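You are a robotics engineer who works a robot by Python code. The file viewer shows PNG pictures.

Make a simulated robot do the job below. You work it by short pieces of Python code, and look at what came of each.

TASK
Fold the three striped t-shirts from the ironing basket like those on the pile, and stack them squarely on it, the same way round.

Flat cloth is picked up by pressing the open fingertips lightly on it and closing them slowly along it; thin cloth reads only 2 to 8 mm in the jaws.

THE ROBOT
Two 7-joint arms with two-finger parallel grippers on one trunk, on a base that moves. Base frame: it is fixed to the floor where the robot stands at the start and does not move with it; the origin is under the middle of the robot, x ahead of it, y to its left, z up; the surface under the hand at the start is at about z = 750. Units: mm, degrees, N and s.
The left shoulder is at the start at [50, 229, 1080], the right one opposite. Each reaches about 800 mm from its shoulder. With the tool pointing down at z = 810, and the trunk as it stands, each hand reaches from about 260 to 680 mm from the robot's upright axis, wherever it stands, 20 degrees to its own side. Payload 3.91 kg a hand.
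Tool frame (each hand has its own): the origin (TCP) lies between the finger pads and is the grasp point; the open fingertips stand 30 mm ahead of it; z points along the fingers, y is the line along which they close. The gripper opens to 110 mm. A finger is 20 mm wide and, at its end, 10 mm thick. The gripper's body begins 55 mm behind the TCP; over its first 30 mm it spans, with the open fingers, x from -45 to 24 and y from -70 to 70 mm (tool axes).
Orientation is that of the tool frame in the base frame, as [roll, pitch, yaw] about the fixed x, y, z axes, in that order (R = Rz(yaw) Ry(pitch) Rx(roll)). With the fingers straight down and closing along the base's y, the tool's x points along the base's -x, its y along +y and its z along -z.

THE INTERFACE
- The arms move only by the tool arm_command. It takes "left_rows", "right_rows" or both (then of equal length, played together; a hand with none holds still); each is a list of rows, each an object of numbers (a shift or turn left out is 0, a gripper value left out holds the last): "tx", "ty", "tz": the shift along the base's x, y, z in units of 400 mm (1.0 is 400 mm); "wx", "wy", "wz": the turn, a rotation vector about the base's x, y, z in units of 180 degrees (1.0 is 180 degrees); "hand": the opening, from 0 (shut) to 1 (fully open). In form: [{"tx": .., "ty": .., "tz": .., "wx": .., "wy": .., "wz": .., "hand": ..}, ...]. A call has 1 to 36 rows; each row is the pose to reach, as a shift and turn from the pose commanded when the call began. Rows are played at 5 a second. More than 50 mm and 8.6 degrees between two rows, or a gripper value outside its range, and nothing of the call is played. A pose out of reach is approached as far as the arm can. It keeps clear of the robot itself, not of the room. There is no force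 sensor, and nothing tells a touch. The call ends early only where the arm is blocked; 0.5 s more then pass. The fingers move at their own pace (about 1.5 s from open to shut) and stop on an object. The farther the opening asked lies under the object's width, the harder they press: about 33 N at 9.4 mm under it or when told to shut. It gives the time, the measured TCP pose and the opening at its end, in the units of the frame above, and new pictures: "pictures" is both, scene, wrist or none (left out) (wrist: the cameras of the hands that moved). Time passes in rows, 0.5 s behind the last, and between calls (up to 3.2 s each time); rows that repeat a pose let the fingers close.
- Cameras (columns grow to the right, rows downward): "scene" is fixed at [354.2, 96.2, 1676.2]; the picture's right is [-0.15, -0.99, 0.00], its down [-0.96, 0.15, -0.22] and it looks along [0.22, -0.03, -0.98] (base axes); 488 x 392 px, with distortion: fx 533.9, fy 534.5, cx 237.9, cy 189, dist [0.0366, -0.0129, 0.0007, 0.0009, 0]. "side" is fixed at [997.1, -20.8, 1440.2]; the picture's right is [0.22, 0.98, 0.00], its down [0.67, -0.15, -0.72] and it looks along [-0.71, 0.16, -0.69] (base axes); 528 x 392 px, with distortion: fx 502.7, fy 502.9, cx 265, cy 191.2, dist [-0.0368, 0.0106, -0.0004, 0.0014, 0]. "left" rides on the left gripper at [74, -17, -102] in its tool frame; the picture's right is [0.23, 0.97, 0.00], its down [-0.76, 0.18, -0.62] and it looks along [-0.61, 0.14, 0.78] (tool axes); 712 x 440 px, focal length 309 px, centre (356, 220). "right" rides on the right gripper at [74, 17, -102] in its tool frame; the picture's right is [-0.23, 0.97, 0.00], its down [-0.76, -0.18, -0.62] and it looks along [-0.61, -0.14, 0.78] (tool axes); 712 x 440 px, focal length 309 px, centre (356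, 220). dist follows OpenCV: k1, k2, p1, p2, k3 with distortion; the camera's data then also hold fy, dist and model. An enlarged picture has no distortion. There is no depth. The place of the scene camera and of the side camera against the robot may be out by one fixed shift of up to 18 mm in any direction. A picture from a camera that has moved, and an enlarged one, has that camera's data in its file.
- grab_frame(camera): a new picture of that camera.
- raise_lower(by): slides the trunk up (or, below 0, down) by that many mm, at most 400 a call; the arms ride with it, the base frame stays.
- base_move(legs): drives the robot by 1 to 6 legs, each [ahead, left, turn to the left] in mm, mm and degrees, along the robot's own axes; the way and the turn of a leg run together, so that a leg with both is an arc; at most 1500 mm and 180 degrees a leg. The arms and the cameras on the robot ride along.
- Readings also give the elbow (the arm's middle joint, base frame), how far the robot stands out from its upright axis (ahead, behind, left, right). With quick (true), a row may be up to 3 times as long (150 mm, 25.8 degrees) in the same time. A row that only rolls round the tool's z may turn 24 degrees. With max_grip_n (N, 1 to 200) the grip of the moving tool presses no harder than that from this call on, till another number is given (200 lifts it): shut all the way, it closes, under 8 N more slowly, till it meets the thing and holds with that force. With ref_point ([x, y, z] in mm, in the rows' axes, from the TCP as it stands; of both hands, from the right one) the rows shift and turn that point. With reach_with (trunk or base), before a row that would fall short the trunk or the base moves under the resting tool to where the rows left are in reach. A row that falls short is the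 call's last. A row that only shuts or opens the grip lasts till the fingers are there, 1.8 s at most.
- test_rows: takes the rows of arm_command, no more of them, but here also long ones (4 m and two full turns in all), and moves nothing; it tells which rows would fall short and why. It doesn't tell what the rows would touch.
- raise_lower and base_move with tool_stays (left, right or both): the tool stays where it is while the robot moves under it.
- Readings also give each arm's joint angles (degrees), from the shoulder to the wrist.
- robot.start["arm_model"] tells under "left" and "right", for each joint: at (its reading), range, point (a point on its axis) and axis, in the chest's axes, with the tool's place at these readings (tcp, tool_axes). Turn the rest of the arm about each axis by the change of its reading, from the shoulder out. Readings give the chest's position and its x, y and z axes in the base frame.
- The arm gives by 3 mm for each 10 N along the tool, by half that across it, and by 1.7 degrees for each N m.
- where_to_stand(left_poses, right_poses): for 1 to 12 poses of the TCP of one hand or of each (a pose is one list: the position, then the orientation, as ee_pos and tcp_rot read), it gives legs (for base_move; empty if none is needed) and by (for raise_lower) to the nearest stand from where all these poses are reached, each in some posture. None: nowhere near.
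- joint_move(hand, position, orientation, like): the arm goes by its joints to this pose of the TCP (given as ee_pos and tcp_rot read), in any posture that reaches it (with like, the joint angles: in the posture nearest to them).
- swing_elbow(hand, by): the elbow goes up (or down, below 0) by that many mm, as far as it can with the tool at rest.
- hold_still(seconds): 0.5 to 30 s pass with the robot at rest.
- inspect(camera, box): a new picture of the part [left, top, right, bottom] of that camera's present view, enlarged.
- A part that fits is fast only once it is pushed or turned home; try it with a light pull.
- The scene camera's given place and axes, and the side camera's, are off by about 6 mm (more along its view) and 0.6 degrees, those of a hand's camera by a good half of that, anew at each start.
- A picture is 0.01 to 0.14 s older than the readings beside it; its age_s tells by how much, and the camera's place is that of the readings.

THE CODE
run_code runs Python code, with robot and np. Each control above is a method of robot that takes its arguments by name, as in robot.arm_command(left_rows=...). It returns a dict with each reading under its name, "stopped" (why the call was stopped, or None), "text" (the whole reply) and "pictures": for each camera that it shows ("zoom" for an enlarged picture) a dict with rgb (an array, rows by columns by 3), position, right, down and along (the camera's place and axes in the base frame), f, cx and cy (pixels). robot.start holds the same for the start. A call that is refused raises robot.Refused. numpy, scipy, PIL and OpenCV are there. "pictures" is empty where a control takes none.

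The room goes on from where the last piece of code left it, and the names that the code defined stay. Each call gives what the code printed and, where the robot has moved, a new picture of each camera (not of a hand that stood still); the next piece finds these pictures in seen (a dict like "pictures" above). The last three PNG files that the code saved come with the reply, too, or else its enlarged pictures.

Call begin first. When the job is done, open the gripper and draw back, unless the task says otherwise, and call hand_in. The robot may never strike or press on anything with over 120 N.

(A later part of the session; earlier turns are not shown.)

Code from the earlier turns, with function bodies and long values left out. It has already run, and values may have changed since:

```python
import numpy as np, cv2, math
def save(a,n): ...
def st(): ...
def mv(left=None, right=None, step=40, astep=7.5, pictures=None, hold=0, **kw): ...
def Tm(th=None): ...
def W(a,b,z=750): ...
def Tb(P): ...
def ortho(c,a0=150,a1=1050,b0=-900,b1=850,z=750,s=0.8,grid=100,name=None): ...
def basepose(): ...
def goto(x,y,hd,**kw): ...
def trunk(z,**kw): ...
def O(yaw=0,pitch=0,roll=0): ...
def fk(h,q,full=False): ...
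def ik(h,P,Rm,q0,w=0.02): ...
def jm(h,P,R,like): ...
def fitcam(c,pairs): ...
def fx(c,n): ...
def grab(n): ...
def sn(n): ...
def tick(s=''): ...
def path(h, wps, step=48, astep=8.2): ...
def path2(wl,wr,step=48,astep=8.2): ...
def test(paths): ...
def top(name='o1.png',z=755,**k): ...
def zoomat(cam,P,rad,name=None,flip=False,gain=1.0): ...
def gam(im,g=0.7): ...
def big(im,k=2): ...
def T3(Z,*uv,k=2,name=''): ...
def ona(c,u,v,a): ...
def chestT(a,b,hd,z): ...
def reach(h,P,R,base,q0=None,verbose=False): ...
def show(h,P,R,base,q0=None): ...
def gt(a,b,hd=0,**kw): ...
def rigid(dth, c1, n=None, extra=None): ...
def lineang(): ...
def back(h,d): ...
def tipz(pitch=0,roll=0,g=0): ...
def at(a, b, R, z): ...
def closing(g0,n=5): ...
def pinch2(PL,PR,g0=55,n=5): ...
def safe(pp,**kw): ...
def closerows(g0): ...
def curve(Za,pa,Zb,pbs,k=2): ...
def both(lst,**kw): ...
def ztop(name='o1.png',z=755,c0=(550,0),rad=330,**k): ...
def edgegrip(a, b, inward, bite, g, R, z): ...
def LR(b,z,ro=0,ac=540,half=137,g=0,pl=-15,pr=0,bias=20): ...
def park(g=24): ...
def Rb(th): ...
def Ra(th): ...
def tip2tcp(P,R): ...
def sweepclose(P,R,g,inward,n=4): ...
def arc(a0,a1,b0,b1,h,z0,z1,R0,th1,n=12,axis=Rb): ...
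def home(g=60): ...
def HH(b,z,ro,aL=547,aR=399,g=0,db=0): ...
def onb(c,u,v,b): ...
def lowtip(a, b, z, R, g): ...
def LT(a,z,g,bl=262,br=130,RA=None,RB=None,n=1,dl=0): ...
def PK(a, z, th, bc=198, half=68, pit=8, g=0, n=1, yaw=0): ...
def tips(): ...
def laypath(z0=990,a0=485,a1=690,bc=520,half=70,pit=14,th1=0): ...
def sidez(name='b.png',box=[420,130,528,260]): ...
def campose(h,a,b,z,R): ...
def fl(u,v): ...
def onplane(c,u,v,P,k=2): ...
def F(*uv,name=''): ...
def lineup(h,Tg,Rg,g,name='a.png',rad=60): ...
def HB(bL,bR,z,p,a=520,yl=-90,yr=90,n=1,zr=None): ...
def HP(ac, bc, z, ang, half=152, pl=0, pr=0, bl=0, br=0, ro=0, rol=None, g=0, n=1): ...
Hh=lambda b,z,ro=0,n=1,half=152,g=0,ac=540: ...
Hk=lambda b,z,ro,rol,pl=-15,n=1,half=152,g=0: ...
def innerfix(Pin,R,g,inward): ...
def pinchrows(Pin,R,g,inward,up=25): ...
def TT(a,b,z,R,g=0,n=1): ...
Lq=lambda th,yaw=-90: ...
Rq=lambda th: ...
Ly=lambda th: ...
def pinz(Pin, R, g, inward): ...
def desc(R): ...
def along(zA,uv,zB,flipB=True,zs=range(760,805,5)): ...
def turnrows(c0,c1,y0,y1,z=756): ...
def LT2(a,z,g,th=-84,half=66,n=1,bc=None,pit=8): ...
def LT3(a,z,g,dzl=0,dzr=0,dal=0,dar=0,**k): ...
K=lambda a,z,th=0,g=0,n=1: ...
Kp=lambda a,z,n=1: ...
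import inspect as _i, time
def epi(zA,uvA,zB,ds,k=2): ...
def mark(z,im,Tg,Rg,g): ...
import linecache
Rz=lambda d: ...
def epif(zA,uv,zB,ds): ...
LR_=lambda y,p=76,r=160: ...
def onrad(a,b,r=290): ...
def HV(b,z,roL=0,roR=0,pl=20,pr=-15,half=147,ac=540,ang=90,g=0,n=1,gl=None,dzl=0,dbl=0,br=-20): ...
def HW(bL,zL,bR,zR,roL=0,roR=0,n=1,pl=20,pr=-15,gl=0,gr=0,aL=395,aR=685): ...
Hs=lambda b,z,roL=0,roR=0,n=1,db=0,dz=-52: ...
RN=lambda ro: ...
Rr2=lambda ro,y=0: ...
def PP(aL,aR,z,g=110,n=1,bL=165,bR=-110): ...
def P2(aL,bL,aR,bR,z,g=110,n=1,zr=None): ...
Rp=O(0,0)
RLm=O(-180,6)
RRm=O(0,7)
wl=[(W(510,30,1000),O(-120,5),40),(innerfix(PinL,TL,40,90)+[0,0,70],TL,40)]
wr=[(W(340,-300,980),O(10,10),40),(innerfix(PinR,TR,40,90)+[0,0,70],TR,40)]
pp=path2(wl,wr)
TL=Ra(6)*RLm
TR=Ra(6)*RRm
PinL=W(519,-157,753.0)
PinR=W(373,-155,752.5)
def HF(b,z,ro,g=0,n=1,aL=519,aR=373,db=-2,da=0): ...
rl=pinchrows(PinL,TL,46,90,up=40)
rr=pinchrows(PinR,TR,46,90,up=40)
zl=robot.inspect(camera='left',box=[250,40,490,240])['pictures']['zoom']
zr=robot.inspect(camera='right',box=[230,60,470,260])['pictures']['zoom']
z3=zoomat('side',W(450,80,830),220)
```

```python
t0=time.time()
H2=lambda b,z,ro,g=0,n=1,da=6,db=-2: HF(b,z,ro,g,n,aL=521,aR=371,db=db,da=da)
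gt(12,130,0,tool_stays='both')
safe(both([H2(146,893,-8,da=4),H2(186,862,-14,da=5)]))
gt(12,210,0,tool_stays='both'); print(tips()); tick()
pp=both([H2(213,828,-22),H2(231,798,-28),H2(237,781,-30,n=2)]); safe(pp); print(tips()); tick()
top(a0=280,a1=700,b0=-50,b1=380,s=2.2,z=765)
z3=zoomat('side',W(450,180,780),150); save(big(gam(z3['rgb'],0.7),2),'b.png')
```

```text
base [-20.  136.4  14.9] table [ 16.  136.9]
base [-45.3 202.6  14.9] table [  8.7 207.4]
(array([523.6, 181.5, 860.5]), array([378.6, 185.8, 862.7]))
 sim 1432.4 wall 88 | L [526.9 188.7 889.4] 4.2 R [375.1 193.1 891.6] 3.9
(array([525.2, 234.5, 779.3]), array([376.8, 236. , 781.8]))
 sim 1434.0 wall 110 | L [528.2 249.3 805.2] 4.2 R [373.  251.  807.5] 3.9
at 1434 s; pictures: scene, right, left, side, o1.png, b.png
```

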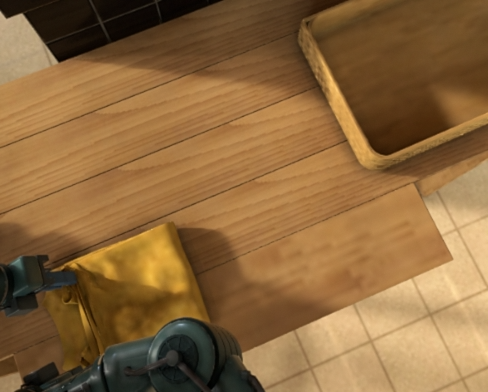

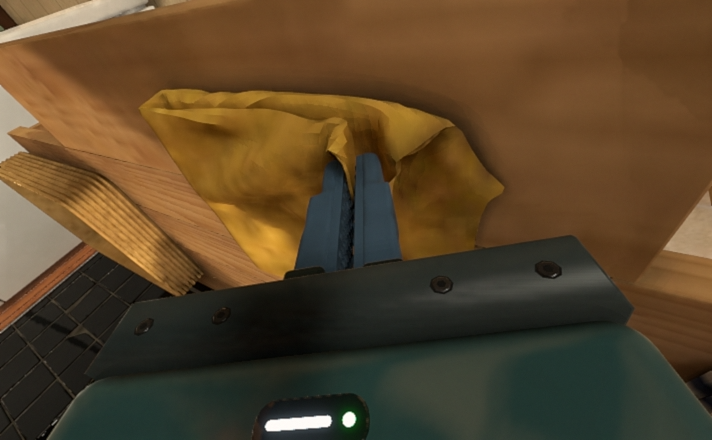

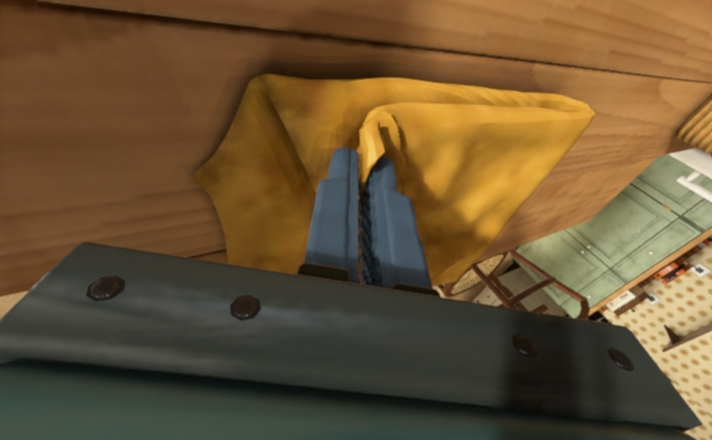

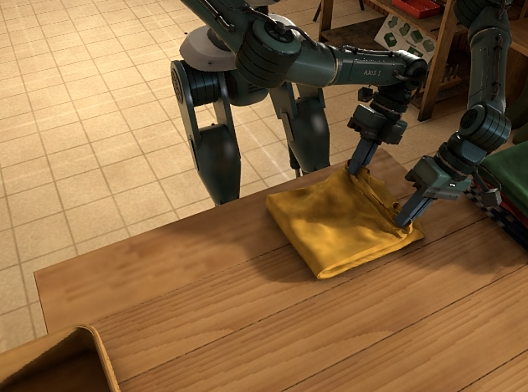

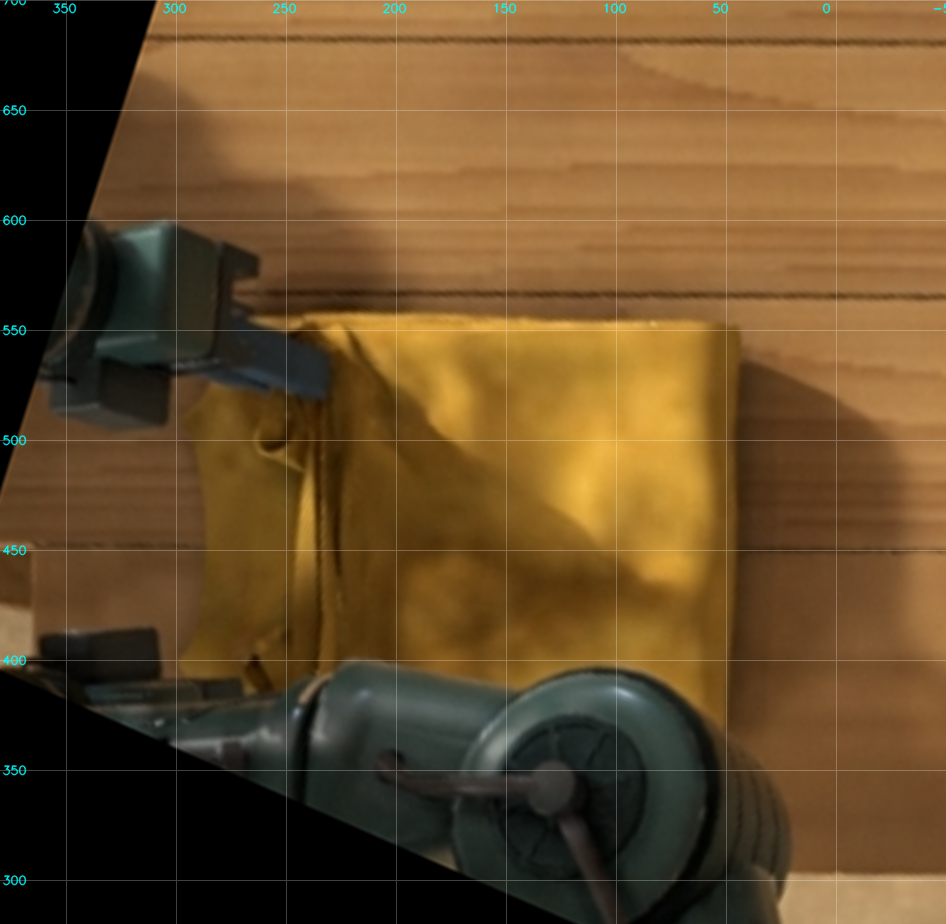

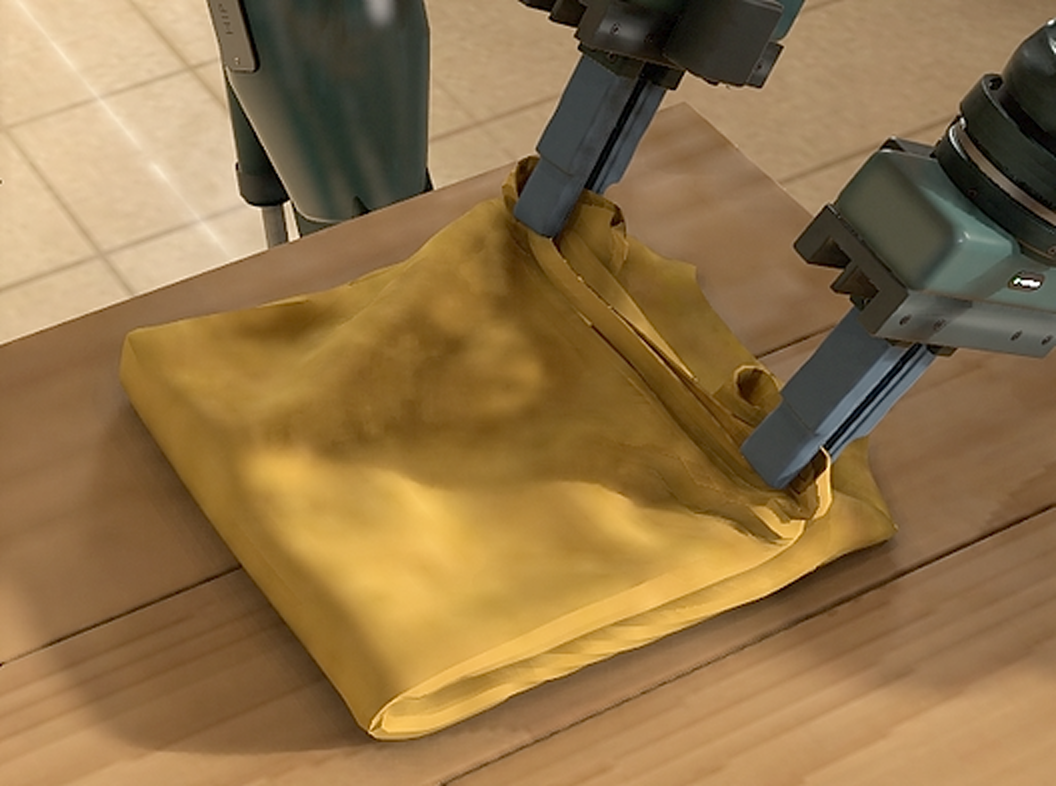

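```python
t0=time.time()
pp=both([H2(243,778,-30),H2(247,779,-30,12),H2(254,780,-30,14),H2(266,782,-30,14),H2(281,788,-30,14),H2(292,805,-28,14),H2(292,860,-15,30),H2(276,930,0,40)])
safe(pp); tick()
pp=both([(TT(510,400,1000,O(-120,0),40),TT(350,100,990,O(15,0),40)),(TT(420,540,1020,O(-50,0),40),TT(340,-130,1020,O(25,0),40))]); safe(pp)
top(a0=280,a1=700,b0=-50,b1=380,s=2.2,z=765)
z3=zoomat('side',W(450,180,780),150); save(big(gam(z3['rgb'],0.7),2),'b.png')
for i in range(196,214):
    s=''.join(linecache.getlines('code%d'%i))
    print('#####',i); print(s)
```

```text
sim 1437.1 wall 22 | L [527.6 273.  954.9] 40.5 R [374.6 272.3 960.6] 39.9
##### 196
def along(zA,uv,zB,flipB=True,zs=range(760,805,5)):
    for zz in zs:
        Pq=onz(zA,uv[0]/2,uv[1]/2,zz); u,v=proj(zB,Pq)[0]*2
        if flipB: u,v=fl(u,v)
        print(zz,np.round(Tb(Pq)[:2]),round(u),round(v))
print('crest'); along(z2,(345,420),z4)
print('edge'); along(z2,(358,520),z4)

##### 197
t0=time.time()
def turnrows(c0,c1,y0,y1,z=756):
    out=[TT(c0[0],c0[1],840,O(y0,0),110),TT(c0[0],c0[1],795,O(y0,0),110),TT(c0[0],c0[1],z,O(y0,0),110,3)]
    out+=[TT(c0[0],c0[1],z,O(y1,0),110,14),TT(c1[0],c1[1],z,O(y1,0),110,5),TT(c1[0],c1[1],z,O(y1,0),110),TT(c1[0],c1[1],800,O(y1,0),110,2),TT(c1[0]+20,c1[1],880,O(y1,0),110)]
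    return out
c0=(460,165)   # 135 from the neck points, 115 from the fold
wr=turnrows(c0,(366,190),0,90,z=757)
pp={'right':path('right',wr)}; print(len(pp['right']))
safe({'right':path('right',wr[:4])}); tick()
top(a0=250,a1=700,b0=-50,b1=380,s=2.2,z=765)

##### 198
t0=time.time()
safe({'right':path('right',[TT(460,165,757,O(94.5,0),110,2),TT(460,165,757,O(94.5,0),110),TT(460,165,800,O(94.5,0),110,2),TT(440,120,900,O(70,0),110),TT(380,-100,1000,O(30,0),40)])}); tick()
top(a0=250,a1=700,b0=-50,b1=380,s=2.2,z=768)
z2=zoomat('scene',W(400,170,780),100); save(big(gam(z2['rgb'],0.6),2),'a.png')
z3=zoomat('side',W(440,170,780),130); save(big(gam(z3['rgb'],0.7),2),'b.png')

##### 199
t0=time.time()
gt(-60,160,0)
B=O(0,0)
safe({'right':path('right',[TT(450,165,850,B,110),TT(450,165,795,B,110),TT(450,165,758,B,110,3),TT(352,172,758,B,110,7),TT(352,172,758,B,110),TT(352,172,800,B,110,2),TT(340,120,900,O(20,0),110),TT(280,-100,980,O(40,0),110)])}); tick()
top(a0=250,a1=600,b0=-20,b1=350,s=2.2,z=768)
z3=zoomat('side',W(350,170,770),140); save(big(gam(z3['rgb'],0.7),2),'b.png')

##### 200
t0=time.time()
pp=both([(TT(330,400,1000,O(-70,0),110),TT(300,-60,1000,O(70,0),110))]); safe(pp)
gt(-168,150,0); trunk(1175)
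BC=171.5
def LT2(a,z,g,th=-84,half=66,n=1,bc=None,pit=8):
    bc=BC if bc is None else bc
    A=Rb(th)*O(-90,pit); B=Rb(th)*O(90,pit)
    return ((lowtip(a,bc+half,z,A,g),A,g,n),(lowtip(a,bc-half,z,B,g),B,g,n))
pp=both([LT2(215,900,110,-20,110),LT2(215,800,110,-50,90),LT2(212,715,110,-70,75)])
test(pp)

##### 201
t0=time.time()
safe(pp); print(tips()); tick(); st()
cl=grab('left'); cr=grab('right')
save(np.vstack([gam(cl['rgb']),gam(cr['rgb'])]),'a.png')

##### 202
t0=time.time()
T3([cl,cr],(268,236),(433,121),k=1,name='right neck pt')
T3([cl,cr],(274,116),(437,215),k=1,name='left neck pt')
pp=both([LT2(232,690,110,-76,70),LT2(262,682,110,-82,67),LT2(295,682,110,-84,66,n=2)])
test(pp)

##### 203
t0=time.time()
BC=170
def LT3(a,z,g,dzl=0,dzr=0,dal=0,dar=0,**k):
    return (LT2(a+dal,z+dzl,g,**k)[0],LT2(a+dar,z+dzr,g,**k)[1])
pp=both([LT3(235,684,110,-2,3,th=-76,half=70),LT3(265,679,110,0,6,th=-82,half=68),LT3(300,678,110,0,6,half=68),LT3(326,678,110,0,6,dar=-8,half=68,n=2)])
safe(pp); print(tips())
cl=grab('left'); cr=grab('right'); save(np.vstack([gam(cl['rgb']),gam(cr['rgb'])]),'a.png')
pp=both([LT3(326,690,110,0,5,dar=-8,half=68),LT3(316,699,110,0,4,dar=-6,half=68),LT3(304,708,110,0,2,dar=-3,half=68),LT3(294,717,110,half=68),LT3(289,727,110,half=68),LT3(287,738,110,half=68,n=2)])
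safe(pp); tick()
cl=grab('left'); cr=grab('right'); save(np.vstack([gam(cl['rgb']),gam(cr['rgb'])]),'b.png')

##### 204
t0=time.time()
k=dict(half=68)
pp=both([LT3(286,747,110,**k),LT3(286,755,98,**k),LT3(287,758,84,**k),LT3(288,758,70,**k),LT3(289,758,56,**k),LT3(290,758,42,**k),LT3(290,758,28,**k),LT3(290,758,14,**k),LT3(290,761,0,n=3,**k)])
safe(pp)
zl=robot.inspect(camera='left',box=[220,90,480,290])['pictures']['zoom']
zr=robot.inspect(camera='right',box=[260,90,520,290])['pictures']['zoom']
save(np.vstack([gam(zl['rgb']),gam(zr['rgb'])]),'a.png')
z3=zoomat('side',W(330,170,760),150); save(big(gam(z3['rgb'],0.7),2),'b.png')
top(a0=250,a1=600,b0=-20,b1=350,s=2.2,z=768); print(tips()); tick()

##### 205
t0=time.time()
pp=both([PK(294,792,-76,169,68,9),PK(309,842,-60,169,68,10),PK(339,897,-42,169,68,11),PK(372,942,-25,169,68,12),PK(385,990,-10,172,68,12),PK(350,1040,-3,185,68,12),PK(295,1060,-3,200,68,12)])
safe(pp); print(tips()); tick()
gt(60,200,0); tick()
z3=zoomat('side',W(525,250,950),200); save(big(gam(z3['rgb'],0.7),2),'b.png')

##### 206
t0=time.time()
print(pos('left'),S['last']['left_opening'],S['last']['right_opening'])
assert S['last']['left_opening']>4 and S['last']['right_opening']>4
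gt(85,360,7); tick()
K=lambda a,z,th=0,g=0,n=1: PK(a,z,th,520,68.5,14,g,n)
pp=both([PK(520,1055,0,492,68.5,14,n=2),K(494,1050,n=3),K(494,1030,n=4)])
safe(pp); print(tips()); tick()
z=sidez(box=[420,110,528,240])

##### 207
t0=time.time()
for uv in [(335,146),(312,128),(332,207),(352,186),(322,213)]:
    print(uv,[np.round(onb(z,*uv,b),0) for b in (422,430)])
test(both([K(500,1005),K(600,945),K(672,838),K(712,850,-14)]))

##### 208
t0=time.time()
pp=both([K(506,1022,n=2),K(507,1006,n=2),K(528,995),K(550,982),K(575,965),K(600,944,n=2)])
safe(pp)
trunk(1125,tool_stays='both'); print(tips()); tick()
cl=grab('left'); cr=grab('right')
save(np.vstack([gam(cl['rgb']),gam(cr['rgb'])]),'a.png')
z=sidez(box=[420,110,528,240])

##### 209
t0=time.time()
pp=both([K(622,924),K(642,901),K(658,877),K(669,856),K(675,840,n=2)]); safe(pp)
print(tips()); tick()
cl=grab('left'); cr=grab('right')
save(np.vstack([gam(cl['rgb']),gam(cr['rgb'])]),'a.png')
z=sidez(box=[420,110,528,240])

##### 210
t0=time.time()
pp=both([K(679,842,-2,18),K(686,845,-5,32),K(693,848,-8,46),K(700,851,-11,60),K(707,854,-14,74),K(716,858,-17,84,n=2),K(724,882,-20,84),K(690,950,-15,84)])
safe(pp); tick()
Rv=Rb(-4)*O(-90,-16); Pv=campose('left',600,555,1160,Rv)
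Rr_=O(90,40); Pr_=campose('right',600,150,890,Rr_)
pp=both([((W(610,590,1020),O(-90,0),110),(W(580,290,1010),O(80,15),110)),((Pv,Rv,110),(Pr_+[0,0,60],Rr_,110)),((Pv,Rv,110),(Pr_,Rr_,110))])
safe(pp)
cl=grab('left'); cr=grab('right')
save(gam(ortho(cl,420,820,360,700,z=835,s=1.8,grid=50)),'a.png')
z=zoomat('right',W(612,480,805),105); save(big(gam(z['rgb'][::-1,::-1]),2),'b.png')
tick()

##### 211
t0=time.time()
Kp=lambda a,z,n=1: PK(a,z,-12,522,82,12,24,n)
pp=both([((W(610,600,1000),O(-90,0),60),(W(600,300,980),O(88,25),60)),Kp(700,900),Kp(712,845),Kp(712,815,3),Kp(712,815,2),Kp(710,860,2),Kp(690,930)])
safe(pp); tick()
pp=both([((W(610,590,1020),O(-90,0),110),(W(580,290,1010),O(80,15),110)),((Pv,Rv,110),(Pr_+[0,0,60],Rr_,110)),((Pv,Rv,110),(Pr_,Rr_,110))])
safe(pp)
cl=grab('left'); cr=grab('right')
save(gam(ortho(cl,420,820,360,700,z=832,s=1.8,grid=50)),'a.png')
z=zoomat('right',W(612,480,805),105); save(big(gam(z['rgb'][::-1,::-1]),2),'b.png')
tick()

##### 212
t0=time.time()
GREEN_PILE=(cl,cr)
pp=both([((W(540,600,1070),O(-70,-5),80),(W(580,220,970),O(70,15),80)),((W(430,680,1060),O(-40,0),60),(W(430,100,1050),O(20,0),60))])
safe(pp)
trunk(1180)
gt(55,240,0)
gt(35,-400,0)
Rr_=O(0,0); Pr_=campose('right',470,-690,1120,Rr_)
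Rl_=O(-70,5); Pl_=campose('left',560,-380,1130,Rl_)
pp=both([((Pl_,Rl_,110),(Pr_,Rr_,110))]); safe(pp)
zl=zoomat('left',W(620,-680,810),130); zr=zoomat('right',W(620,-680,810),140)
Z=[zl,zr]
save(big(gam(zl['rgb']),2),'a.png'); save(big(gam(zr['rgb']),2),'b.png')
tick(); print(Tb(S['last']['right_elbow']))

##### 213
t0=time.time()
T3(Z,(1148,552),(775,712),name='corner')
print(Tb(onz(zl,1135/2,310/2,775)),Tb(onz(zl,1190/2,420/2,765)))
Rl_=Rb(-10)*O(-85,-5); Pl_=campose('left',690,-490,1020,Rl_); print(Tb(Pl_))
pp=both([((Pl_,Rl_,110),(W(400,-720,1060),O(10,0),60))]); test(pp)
at 1441 s; pictures: scene, right, left, side, o1.png, b.png
```

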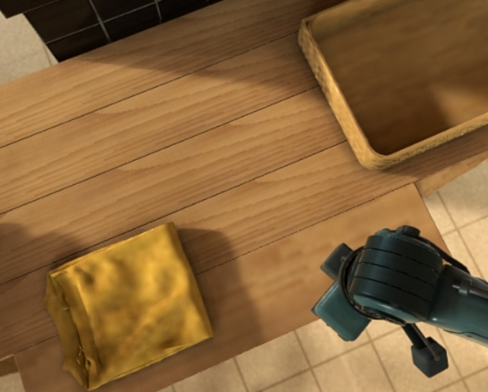

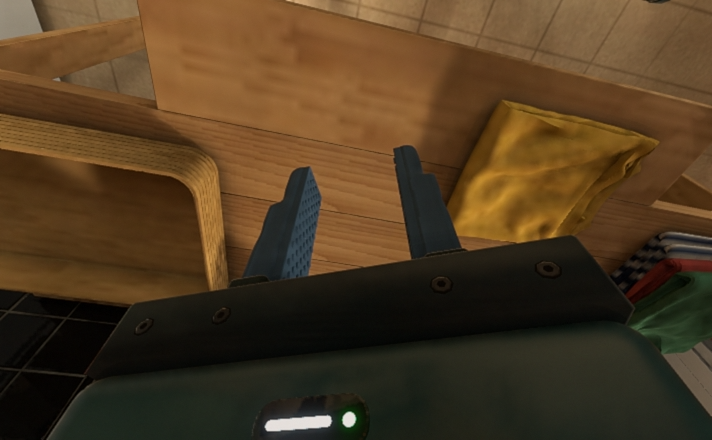

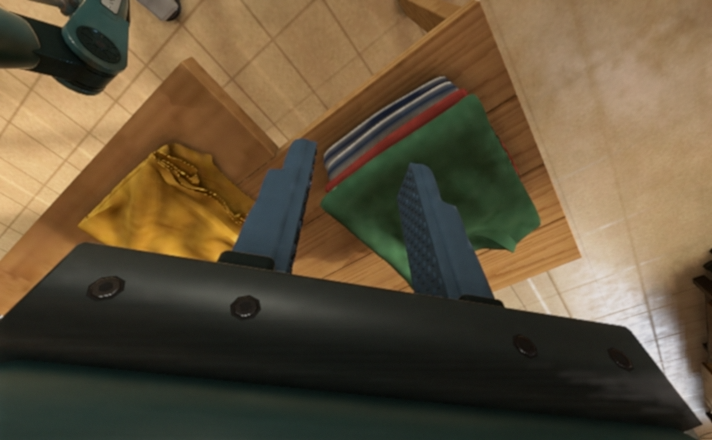

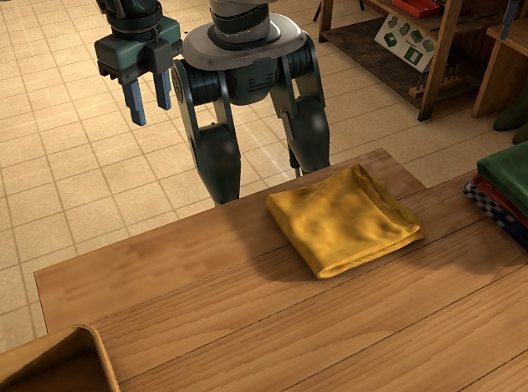

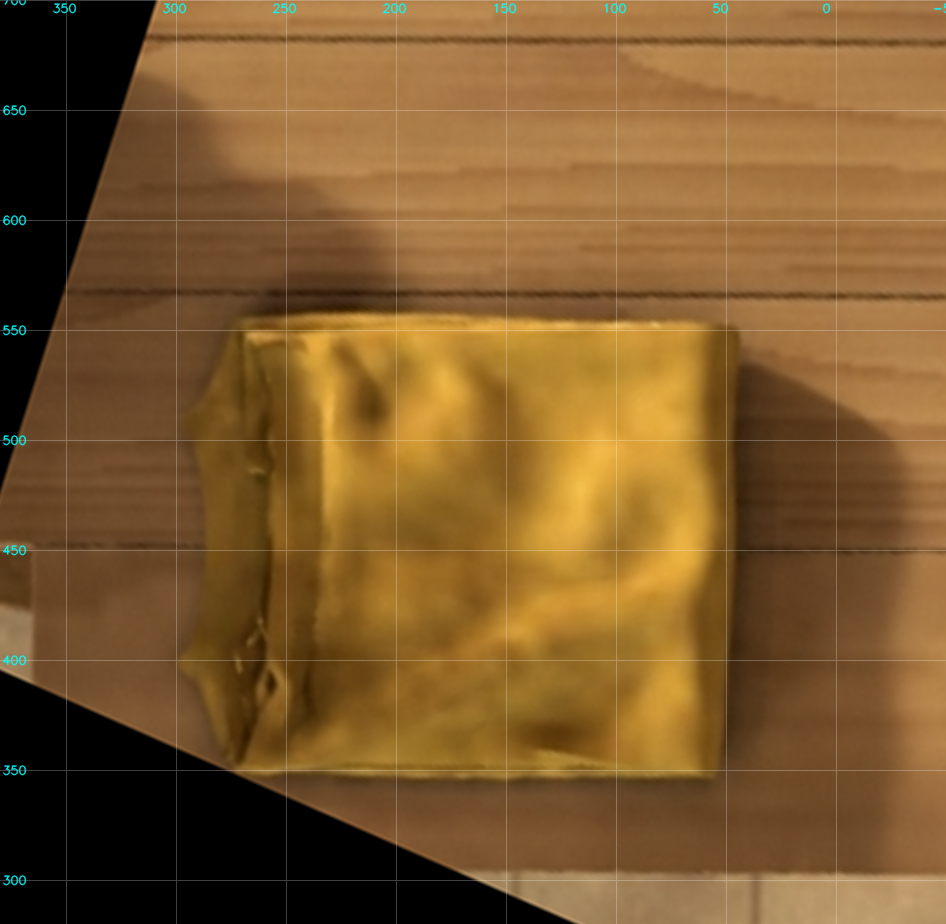

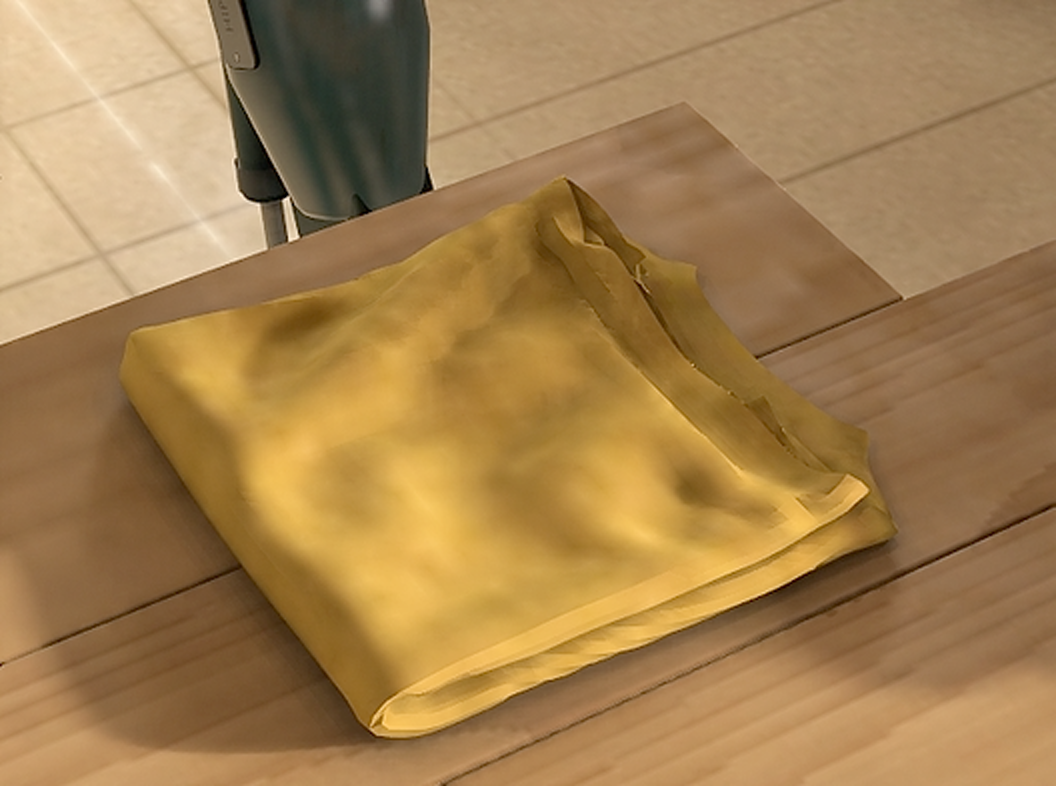

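```python
import inspect as _insp
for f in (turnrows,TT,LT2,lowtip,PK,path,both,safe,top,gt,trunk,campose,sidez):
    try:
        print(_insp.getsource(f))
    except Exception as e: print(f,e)
st(); print(tips())
top(a0=250,a1=700,b0=-50,b1=380,s=2.2,z=768)
```

```text
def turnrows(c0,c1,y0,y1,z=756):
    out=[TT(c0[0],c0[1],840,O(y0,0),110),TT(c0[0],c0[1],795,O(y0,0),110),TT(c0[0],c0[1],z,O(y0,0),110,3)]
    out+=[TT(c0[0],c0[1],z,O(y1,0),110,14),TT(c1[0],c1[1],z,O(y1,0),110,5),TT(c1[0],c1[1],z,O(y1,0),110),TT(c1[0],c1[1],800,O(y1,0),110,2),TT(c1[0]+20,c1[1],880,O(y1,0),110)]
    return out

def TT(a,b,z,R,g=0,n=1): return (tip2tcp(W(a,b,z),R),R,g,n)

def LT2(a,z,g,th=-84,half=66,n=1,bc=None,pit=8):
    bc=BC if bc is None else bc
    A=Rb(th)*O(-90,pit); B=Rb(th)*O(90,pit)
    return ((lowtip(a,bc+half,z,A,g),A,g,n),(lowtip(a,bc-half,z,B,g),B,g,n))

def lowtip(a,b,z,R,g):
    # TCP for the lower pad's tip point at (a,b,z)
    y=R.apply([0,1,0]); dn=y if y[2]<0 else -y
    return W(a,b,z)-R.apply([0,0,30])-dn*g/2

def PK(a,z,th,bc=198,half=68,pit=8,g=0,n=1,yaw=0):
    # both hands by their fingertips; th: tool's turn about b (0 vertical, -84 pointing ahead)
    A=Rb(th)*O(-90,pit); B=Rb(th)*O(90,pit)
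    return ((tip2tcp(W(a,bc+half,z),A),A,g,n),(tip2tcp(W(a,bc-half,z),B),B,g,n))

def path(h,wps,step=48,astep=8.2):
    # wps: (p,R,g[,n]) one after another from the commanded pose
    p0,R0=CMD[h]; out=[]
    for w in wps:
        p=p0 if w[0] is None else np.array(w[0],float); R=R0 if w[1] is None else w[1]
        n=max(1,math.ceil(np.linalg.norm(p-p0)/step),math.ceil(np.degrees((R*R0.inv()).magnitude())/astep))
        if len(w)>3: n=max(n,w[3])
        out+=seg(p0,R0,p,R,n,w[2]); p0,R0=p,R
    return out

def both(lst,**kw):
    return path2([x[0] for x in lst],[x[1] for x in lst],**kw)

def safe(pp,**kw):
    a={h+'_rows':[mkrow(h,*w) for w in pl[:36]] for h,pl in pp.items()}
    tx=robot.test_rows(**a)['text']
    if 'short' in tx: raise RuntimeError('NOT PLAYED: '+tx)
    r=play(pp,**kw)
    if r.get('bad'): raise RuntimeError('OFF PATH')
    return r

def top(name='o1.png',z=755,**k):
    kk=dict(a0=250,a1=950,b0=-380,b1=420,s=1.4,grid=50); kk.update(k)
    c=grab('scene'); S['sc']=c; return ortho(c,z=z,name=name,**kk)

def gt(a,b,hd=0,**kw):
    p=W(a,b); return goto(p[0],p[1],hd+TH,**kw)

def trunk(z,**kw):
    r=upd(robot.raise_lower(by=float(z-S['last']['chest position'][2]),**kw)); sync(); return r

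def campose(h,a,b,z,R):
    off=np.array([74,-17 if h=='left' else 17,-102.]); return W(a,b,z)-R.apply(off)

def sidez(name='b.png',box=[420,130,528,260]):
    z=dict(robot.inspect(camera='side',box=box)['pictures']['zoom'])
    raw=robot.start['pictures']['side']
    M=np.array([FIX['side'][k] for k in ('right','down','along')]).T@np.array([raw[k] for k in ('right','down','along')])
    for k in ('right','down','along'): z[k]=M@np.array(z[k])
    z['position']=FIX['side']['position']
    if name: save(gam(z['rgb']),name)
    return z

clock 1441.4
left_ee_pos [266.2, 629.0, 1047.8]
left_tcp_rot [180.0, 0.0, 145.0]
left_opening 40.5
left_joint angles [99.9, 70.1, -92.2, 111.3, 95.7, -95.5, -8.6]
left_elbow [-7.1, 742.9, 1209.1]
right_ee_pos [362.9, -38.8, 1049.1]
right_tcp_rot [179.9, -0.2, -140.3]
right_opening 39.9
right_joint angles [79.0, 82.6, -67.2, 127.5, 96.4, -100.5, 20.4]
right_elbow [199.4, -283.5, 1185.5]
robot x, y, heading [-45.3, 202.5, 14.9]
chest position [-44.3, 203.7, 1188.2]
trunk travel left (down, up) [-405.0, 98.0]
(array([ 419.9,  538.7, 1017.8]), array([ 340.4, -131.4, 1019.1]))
at 1441 s; pictures: o1.png
```

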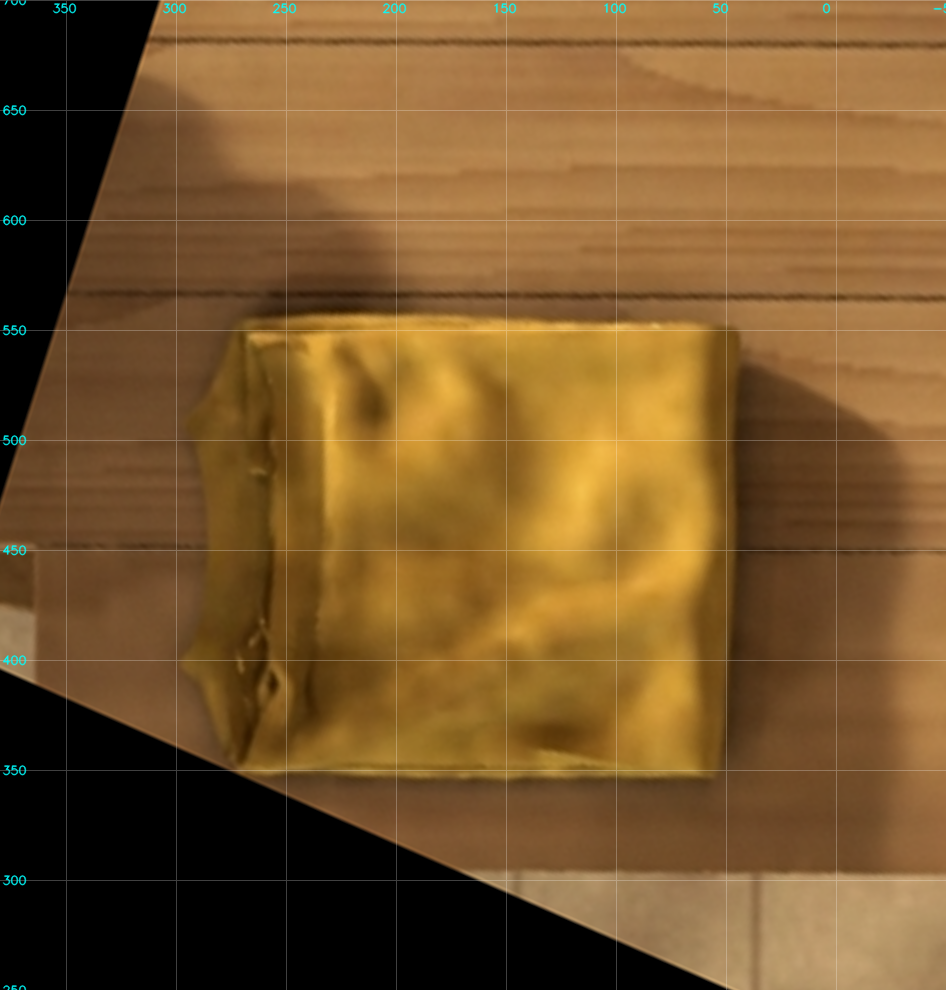

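```python
t0=time.time()
c0=(452,163)
wr=[TT(452,163,900,O(0,0),110),TT(452,163,840,O(0,0),110),TT(452,163,795,O(0,0),110),TT(452,163,757,O(0,0),110,3),TT(460,165,757,O(90,0),110,14)]
safe({'right':path('right',wr)}); tick(); print(tips())
top(a0=250,a1=700,b0=-50,b1=380,s=2.2,z=765)
```

```text
sim 1447.3 wall 80 | L [ 419.8  538.6 1047.5] 40.5 R [459.6 163.3 789.7] 109.7
(array([ 419.8,  538.7, 1017.5]), array([459.6, 163.2, 759.7]))
at 1447 s; pictures: scene, right, side, o1.png
```

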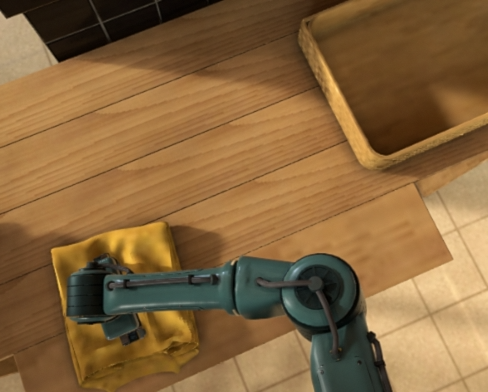

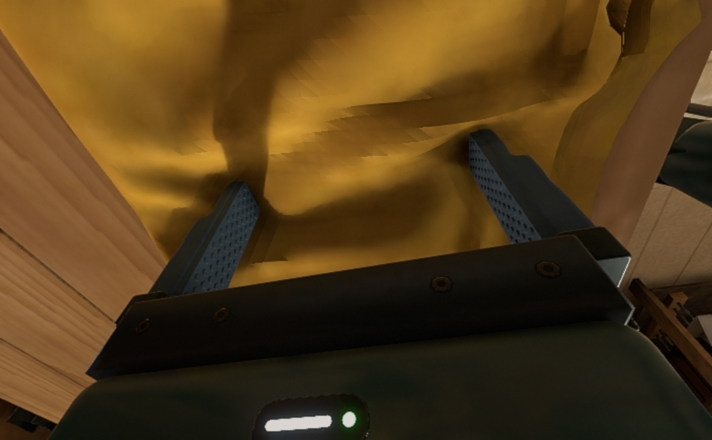

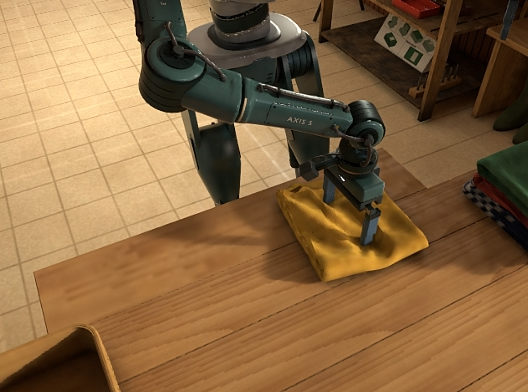

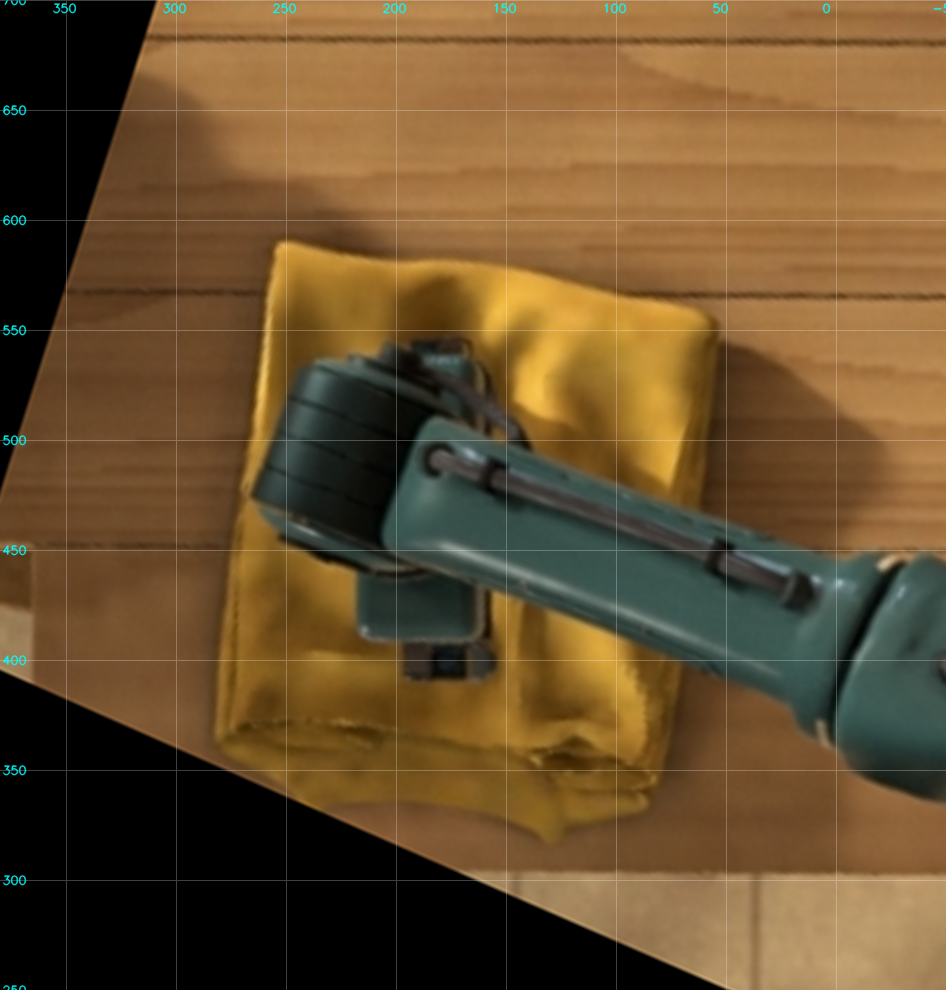

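```python
t0=time.time()
safe({'right':path('right',[TT(460,165,757,O(97.5,0),110,3),TT(460,165,757,O(97.5,0),110),TT(460,165,800,O(97.5,0),110,2),TT(440,120,900,O(70,0),110),TT(380,-100,1000,O(30,0),40)])}); tick()
top(a0=250,a1=700,b0=-50,b1=380,s=2.2,z=768)
z2=zoomat('scene',W(400,170,780),100); save(big(gam(z2['rgb'],0.6),2),'a.png')
z3=zoomat('side',W(440,170,780),130); save(big(gam(z3['rgb'],0.7),2),'b.png')
```

```text
sim 1451.0 wall 33 | L [ 419.7  538.7 1047.6] 40.5 R [ 379.4 -100.2 1029.5] 40.5
at 1451 s; pictures: scene, right, side, o1.png, a.png, b.png
```

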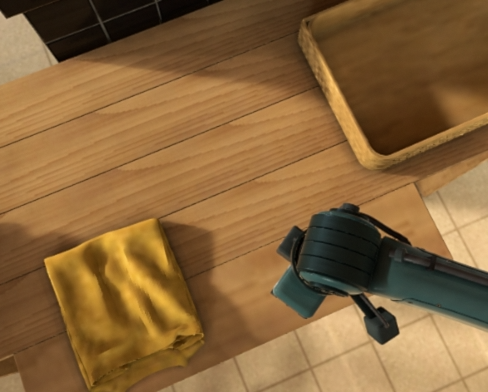

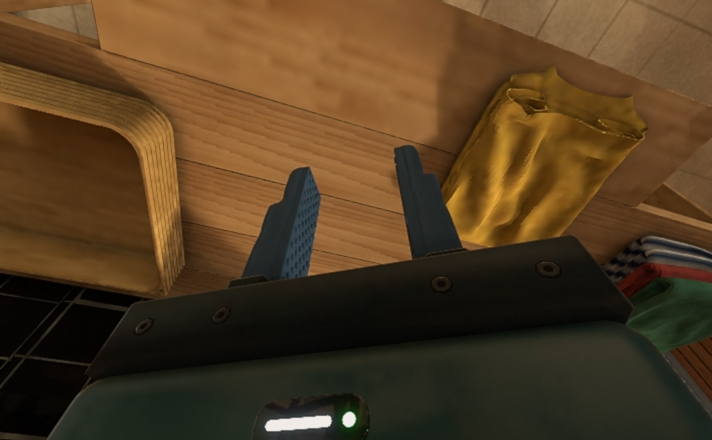

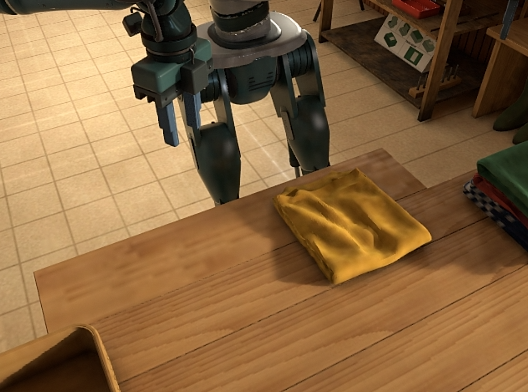

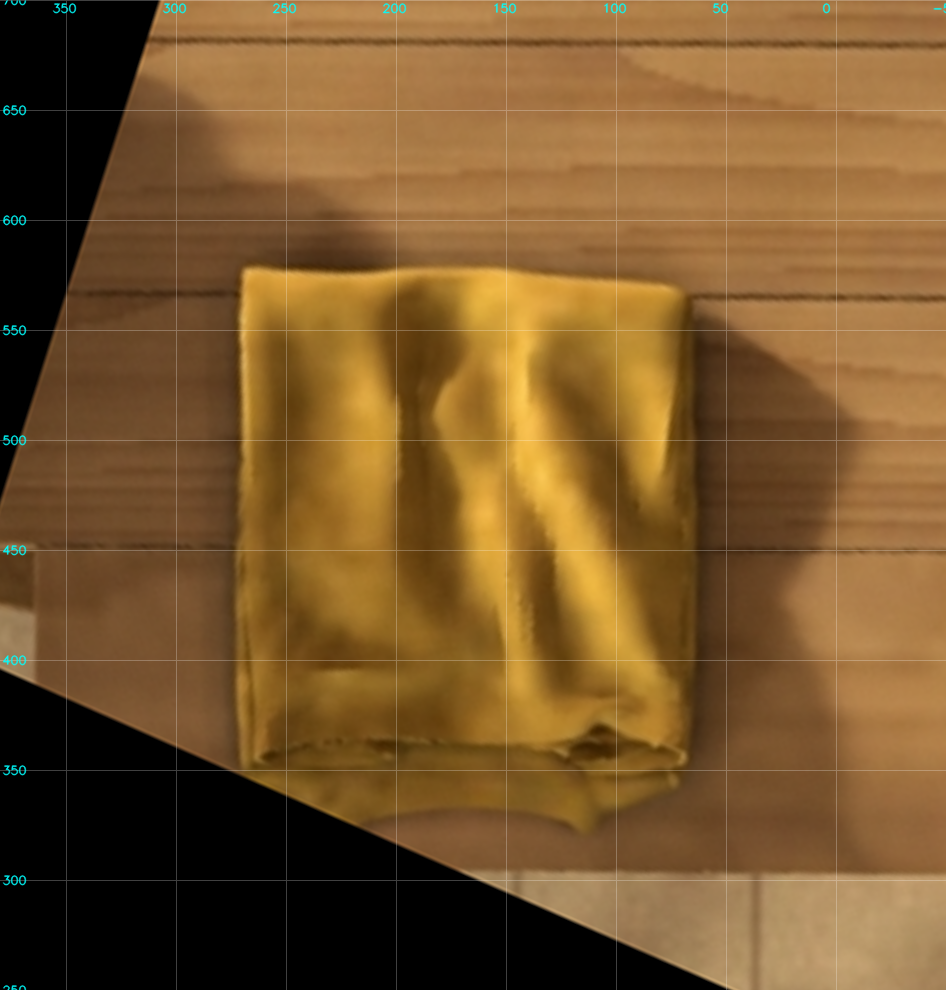

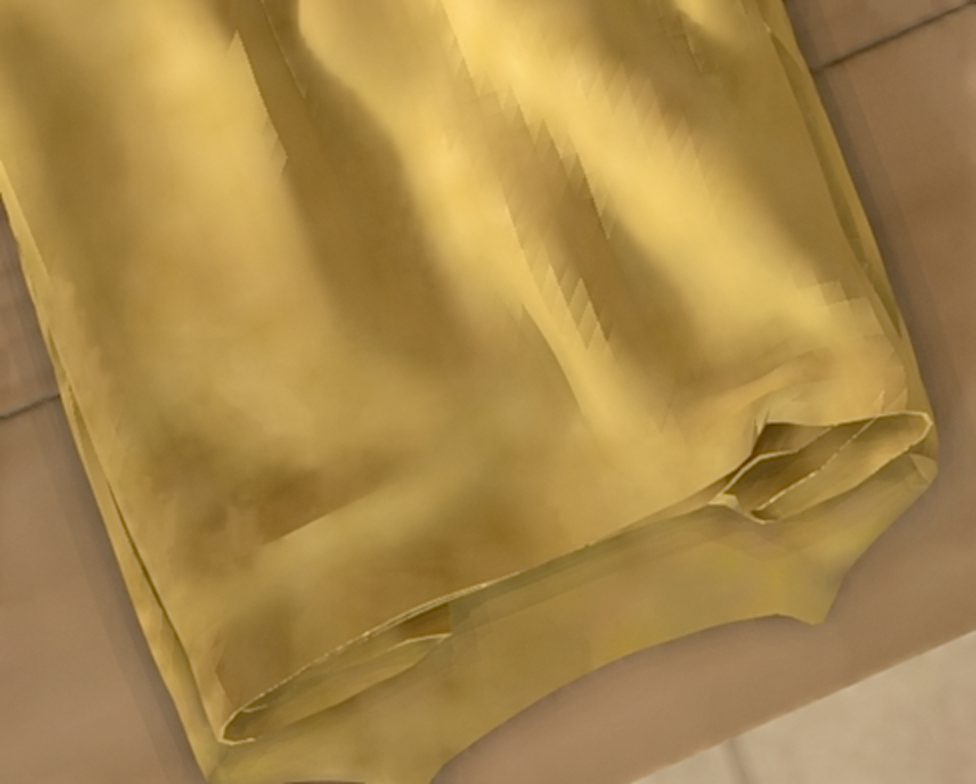

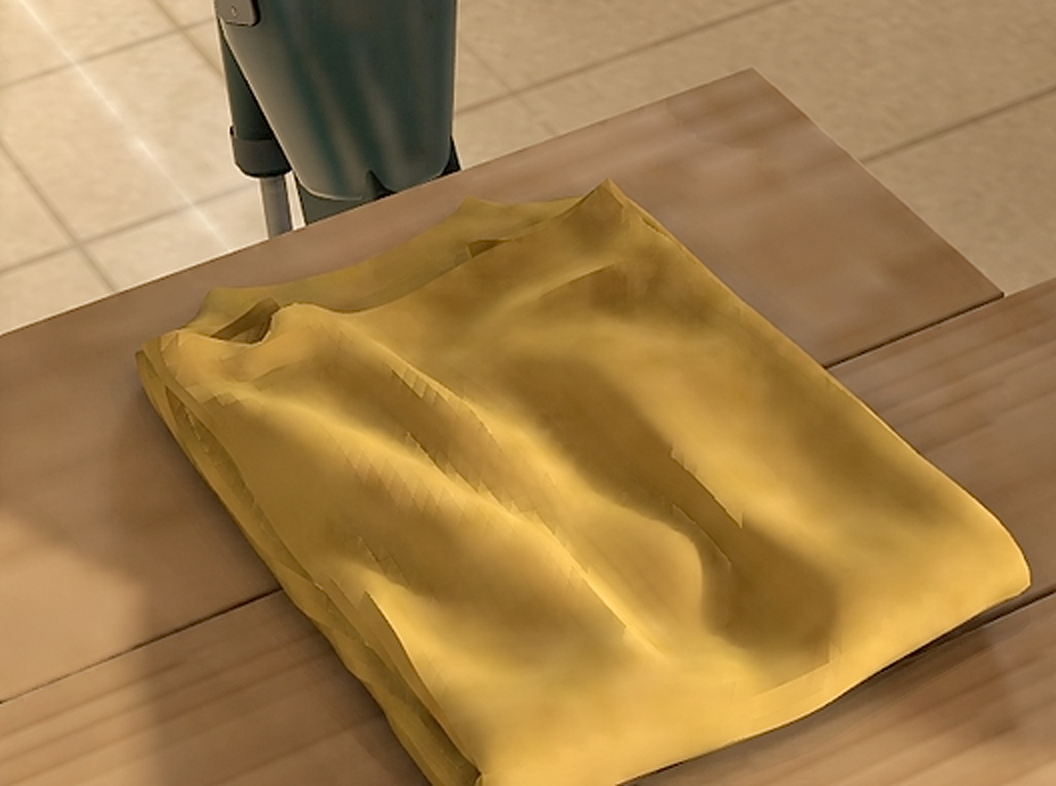

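```python
t0=time.time()
gt(-60,160,0)
B=O(0,0)
safe({'right':path('right',[TT(455,168,900,B,110),TT(455,168,850,B,110),TT(455,168,795,B,110),TT(455,168,758,B,110,3),TT(357,170,758,B,110,7),TT(357,170,758,B,110),TT(357,170,800,B,110,2),TT(340,120,900,O(20,0),110),TT(280,-100,980,O(40,0),110)])}); tick()
top(a0=250,a1=600,b0=-20,b1=350,s=2.2,z=768)
z3=zoomat('side',W(350,170,770),140); save(big(gam(z3['rgb'],0.7),2),'b.png')
```

```text
base [-98.  138.9  14.7] table [-58.7 159.5]
 sim 1459.6 wall 64 | L [ 349.8  492.5 1048.7] 40.5 R [ 280.1 -101.8 1010.5] 109.3
at 1460 s; pictures: scene, right, left, side, o1.png, b.png
```

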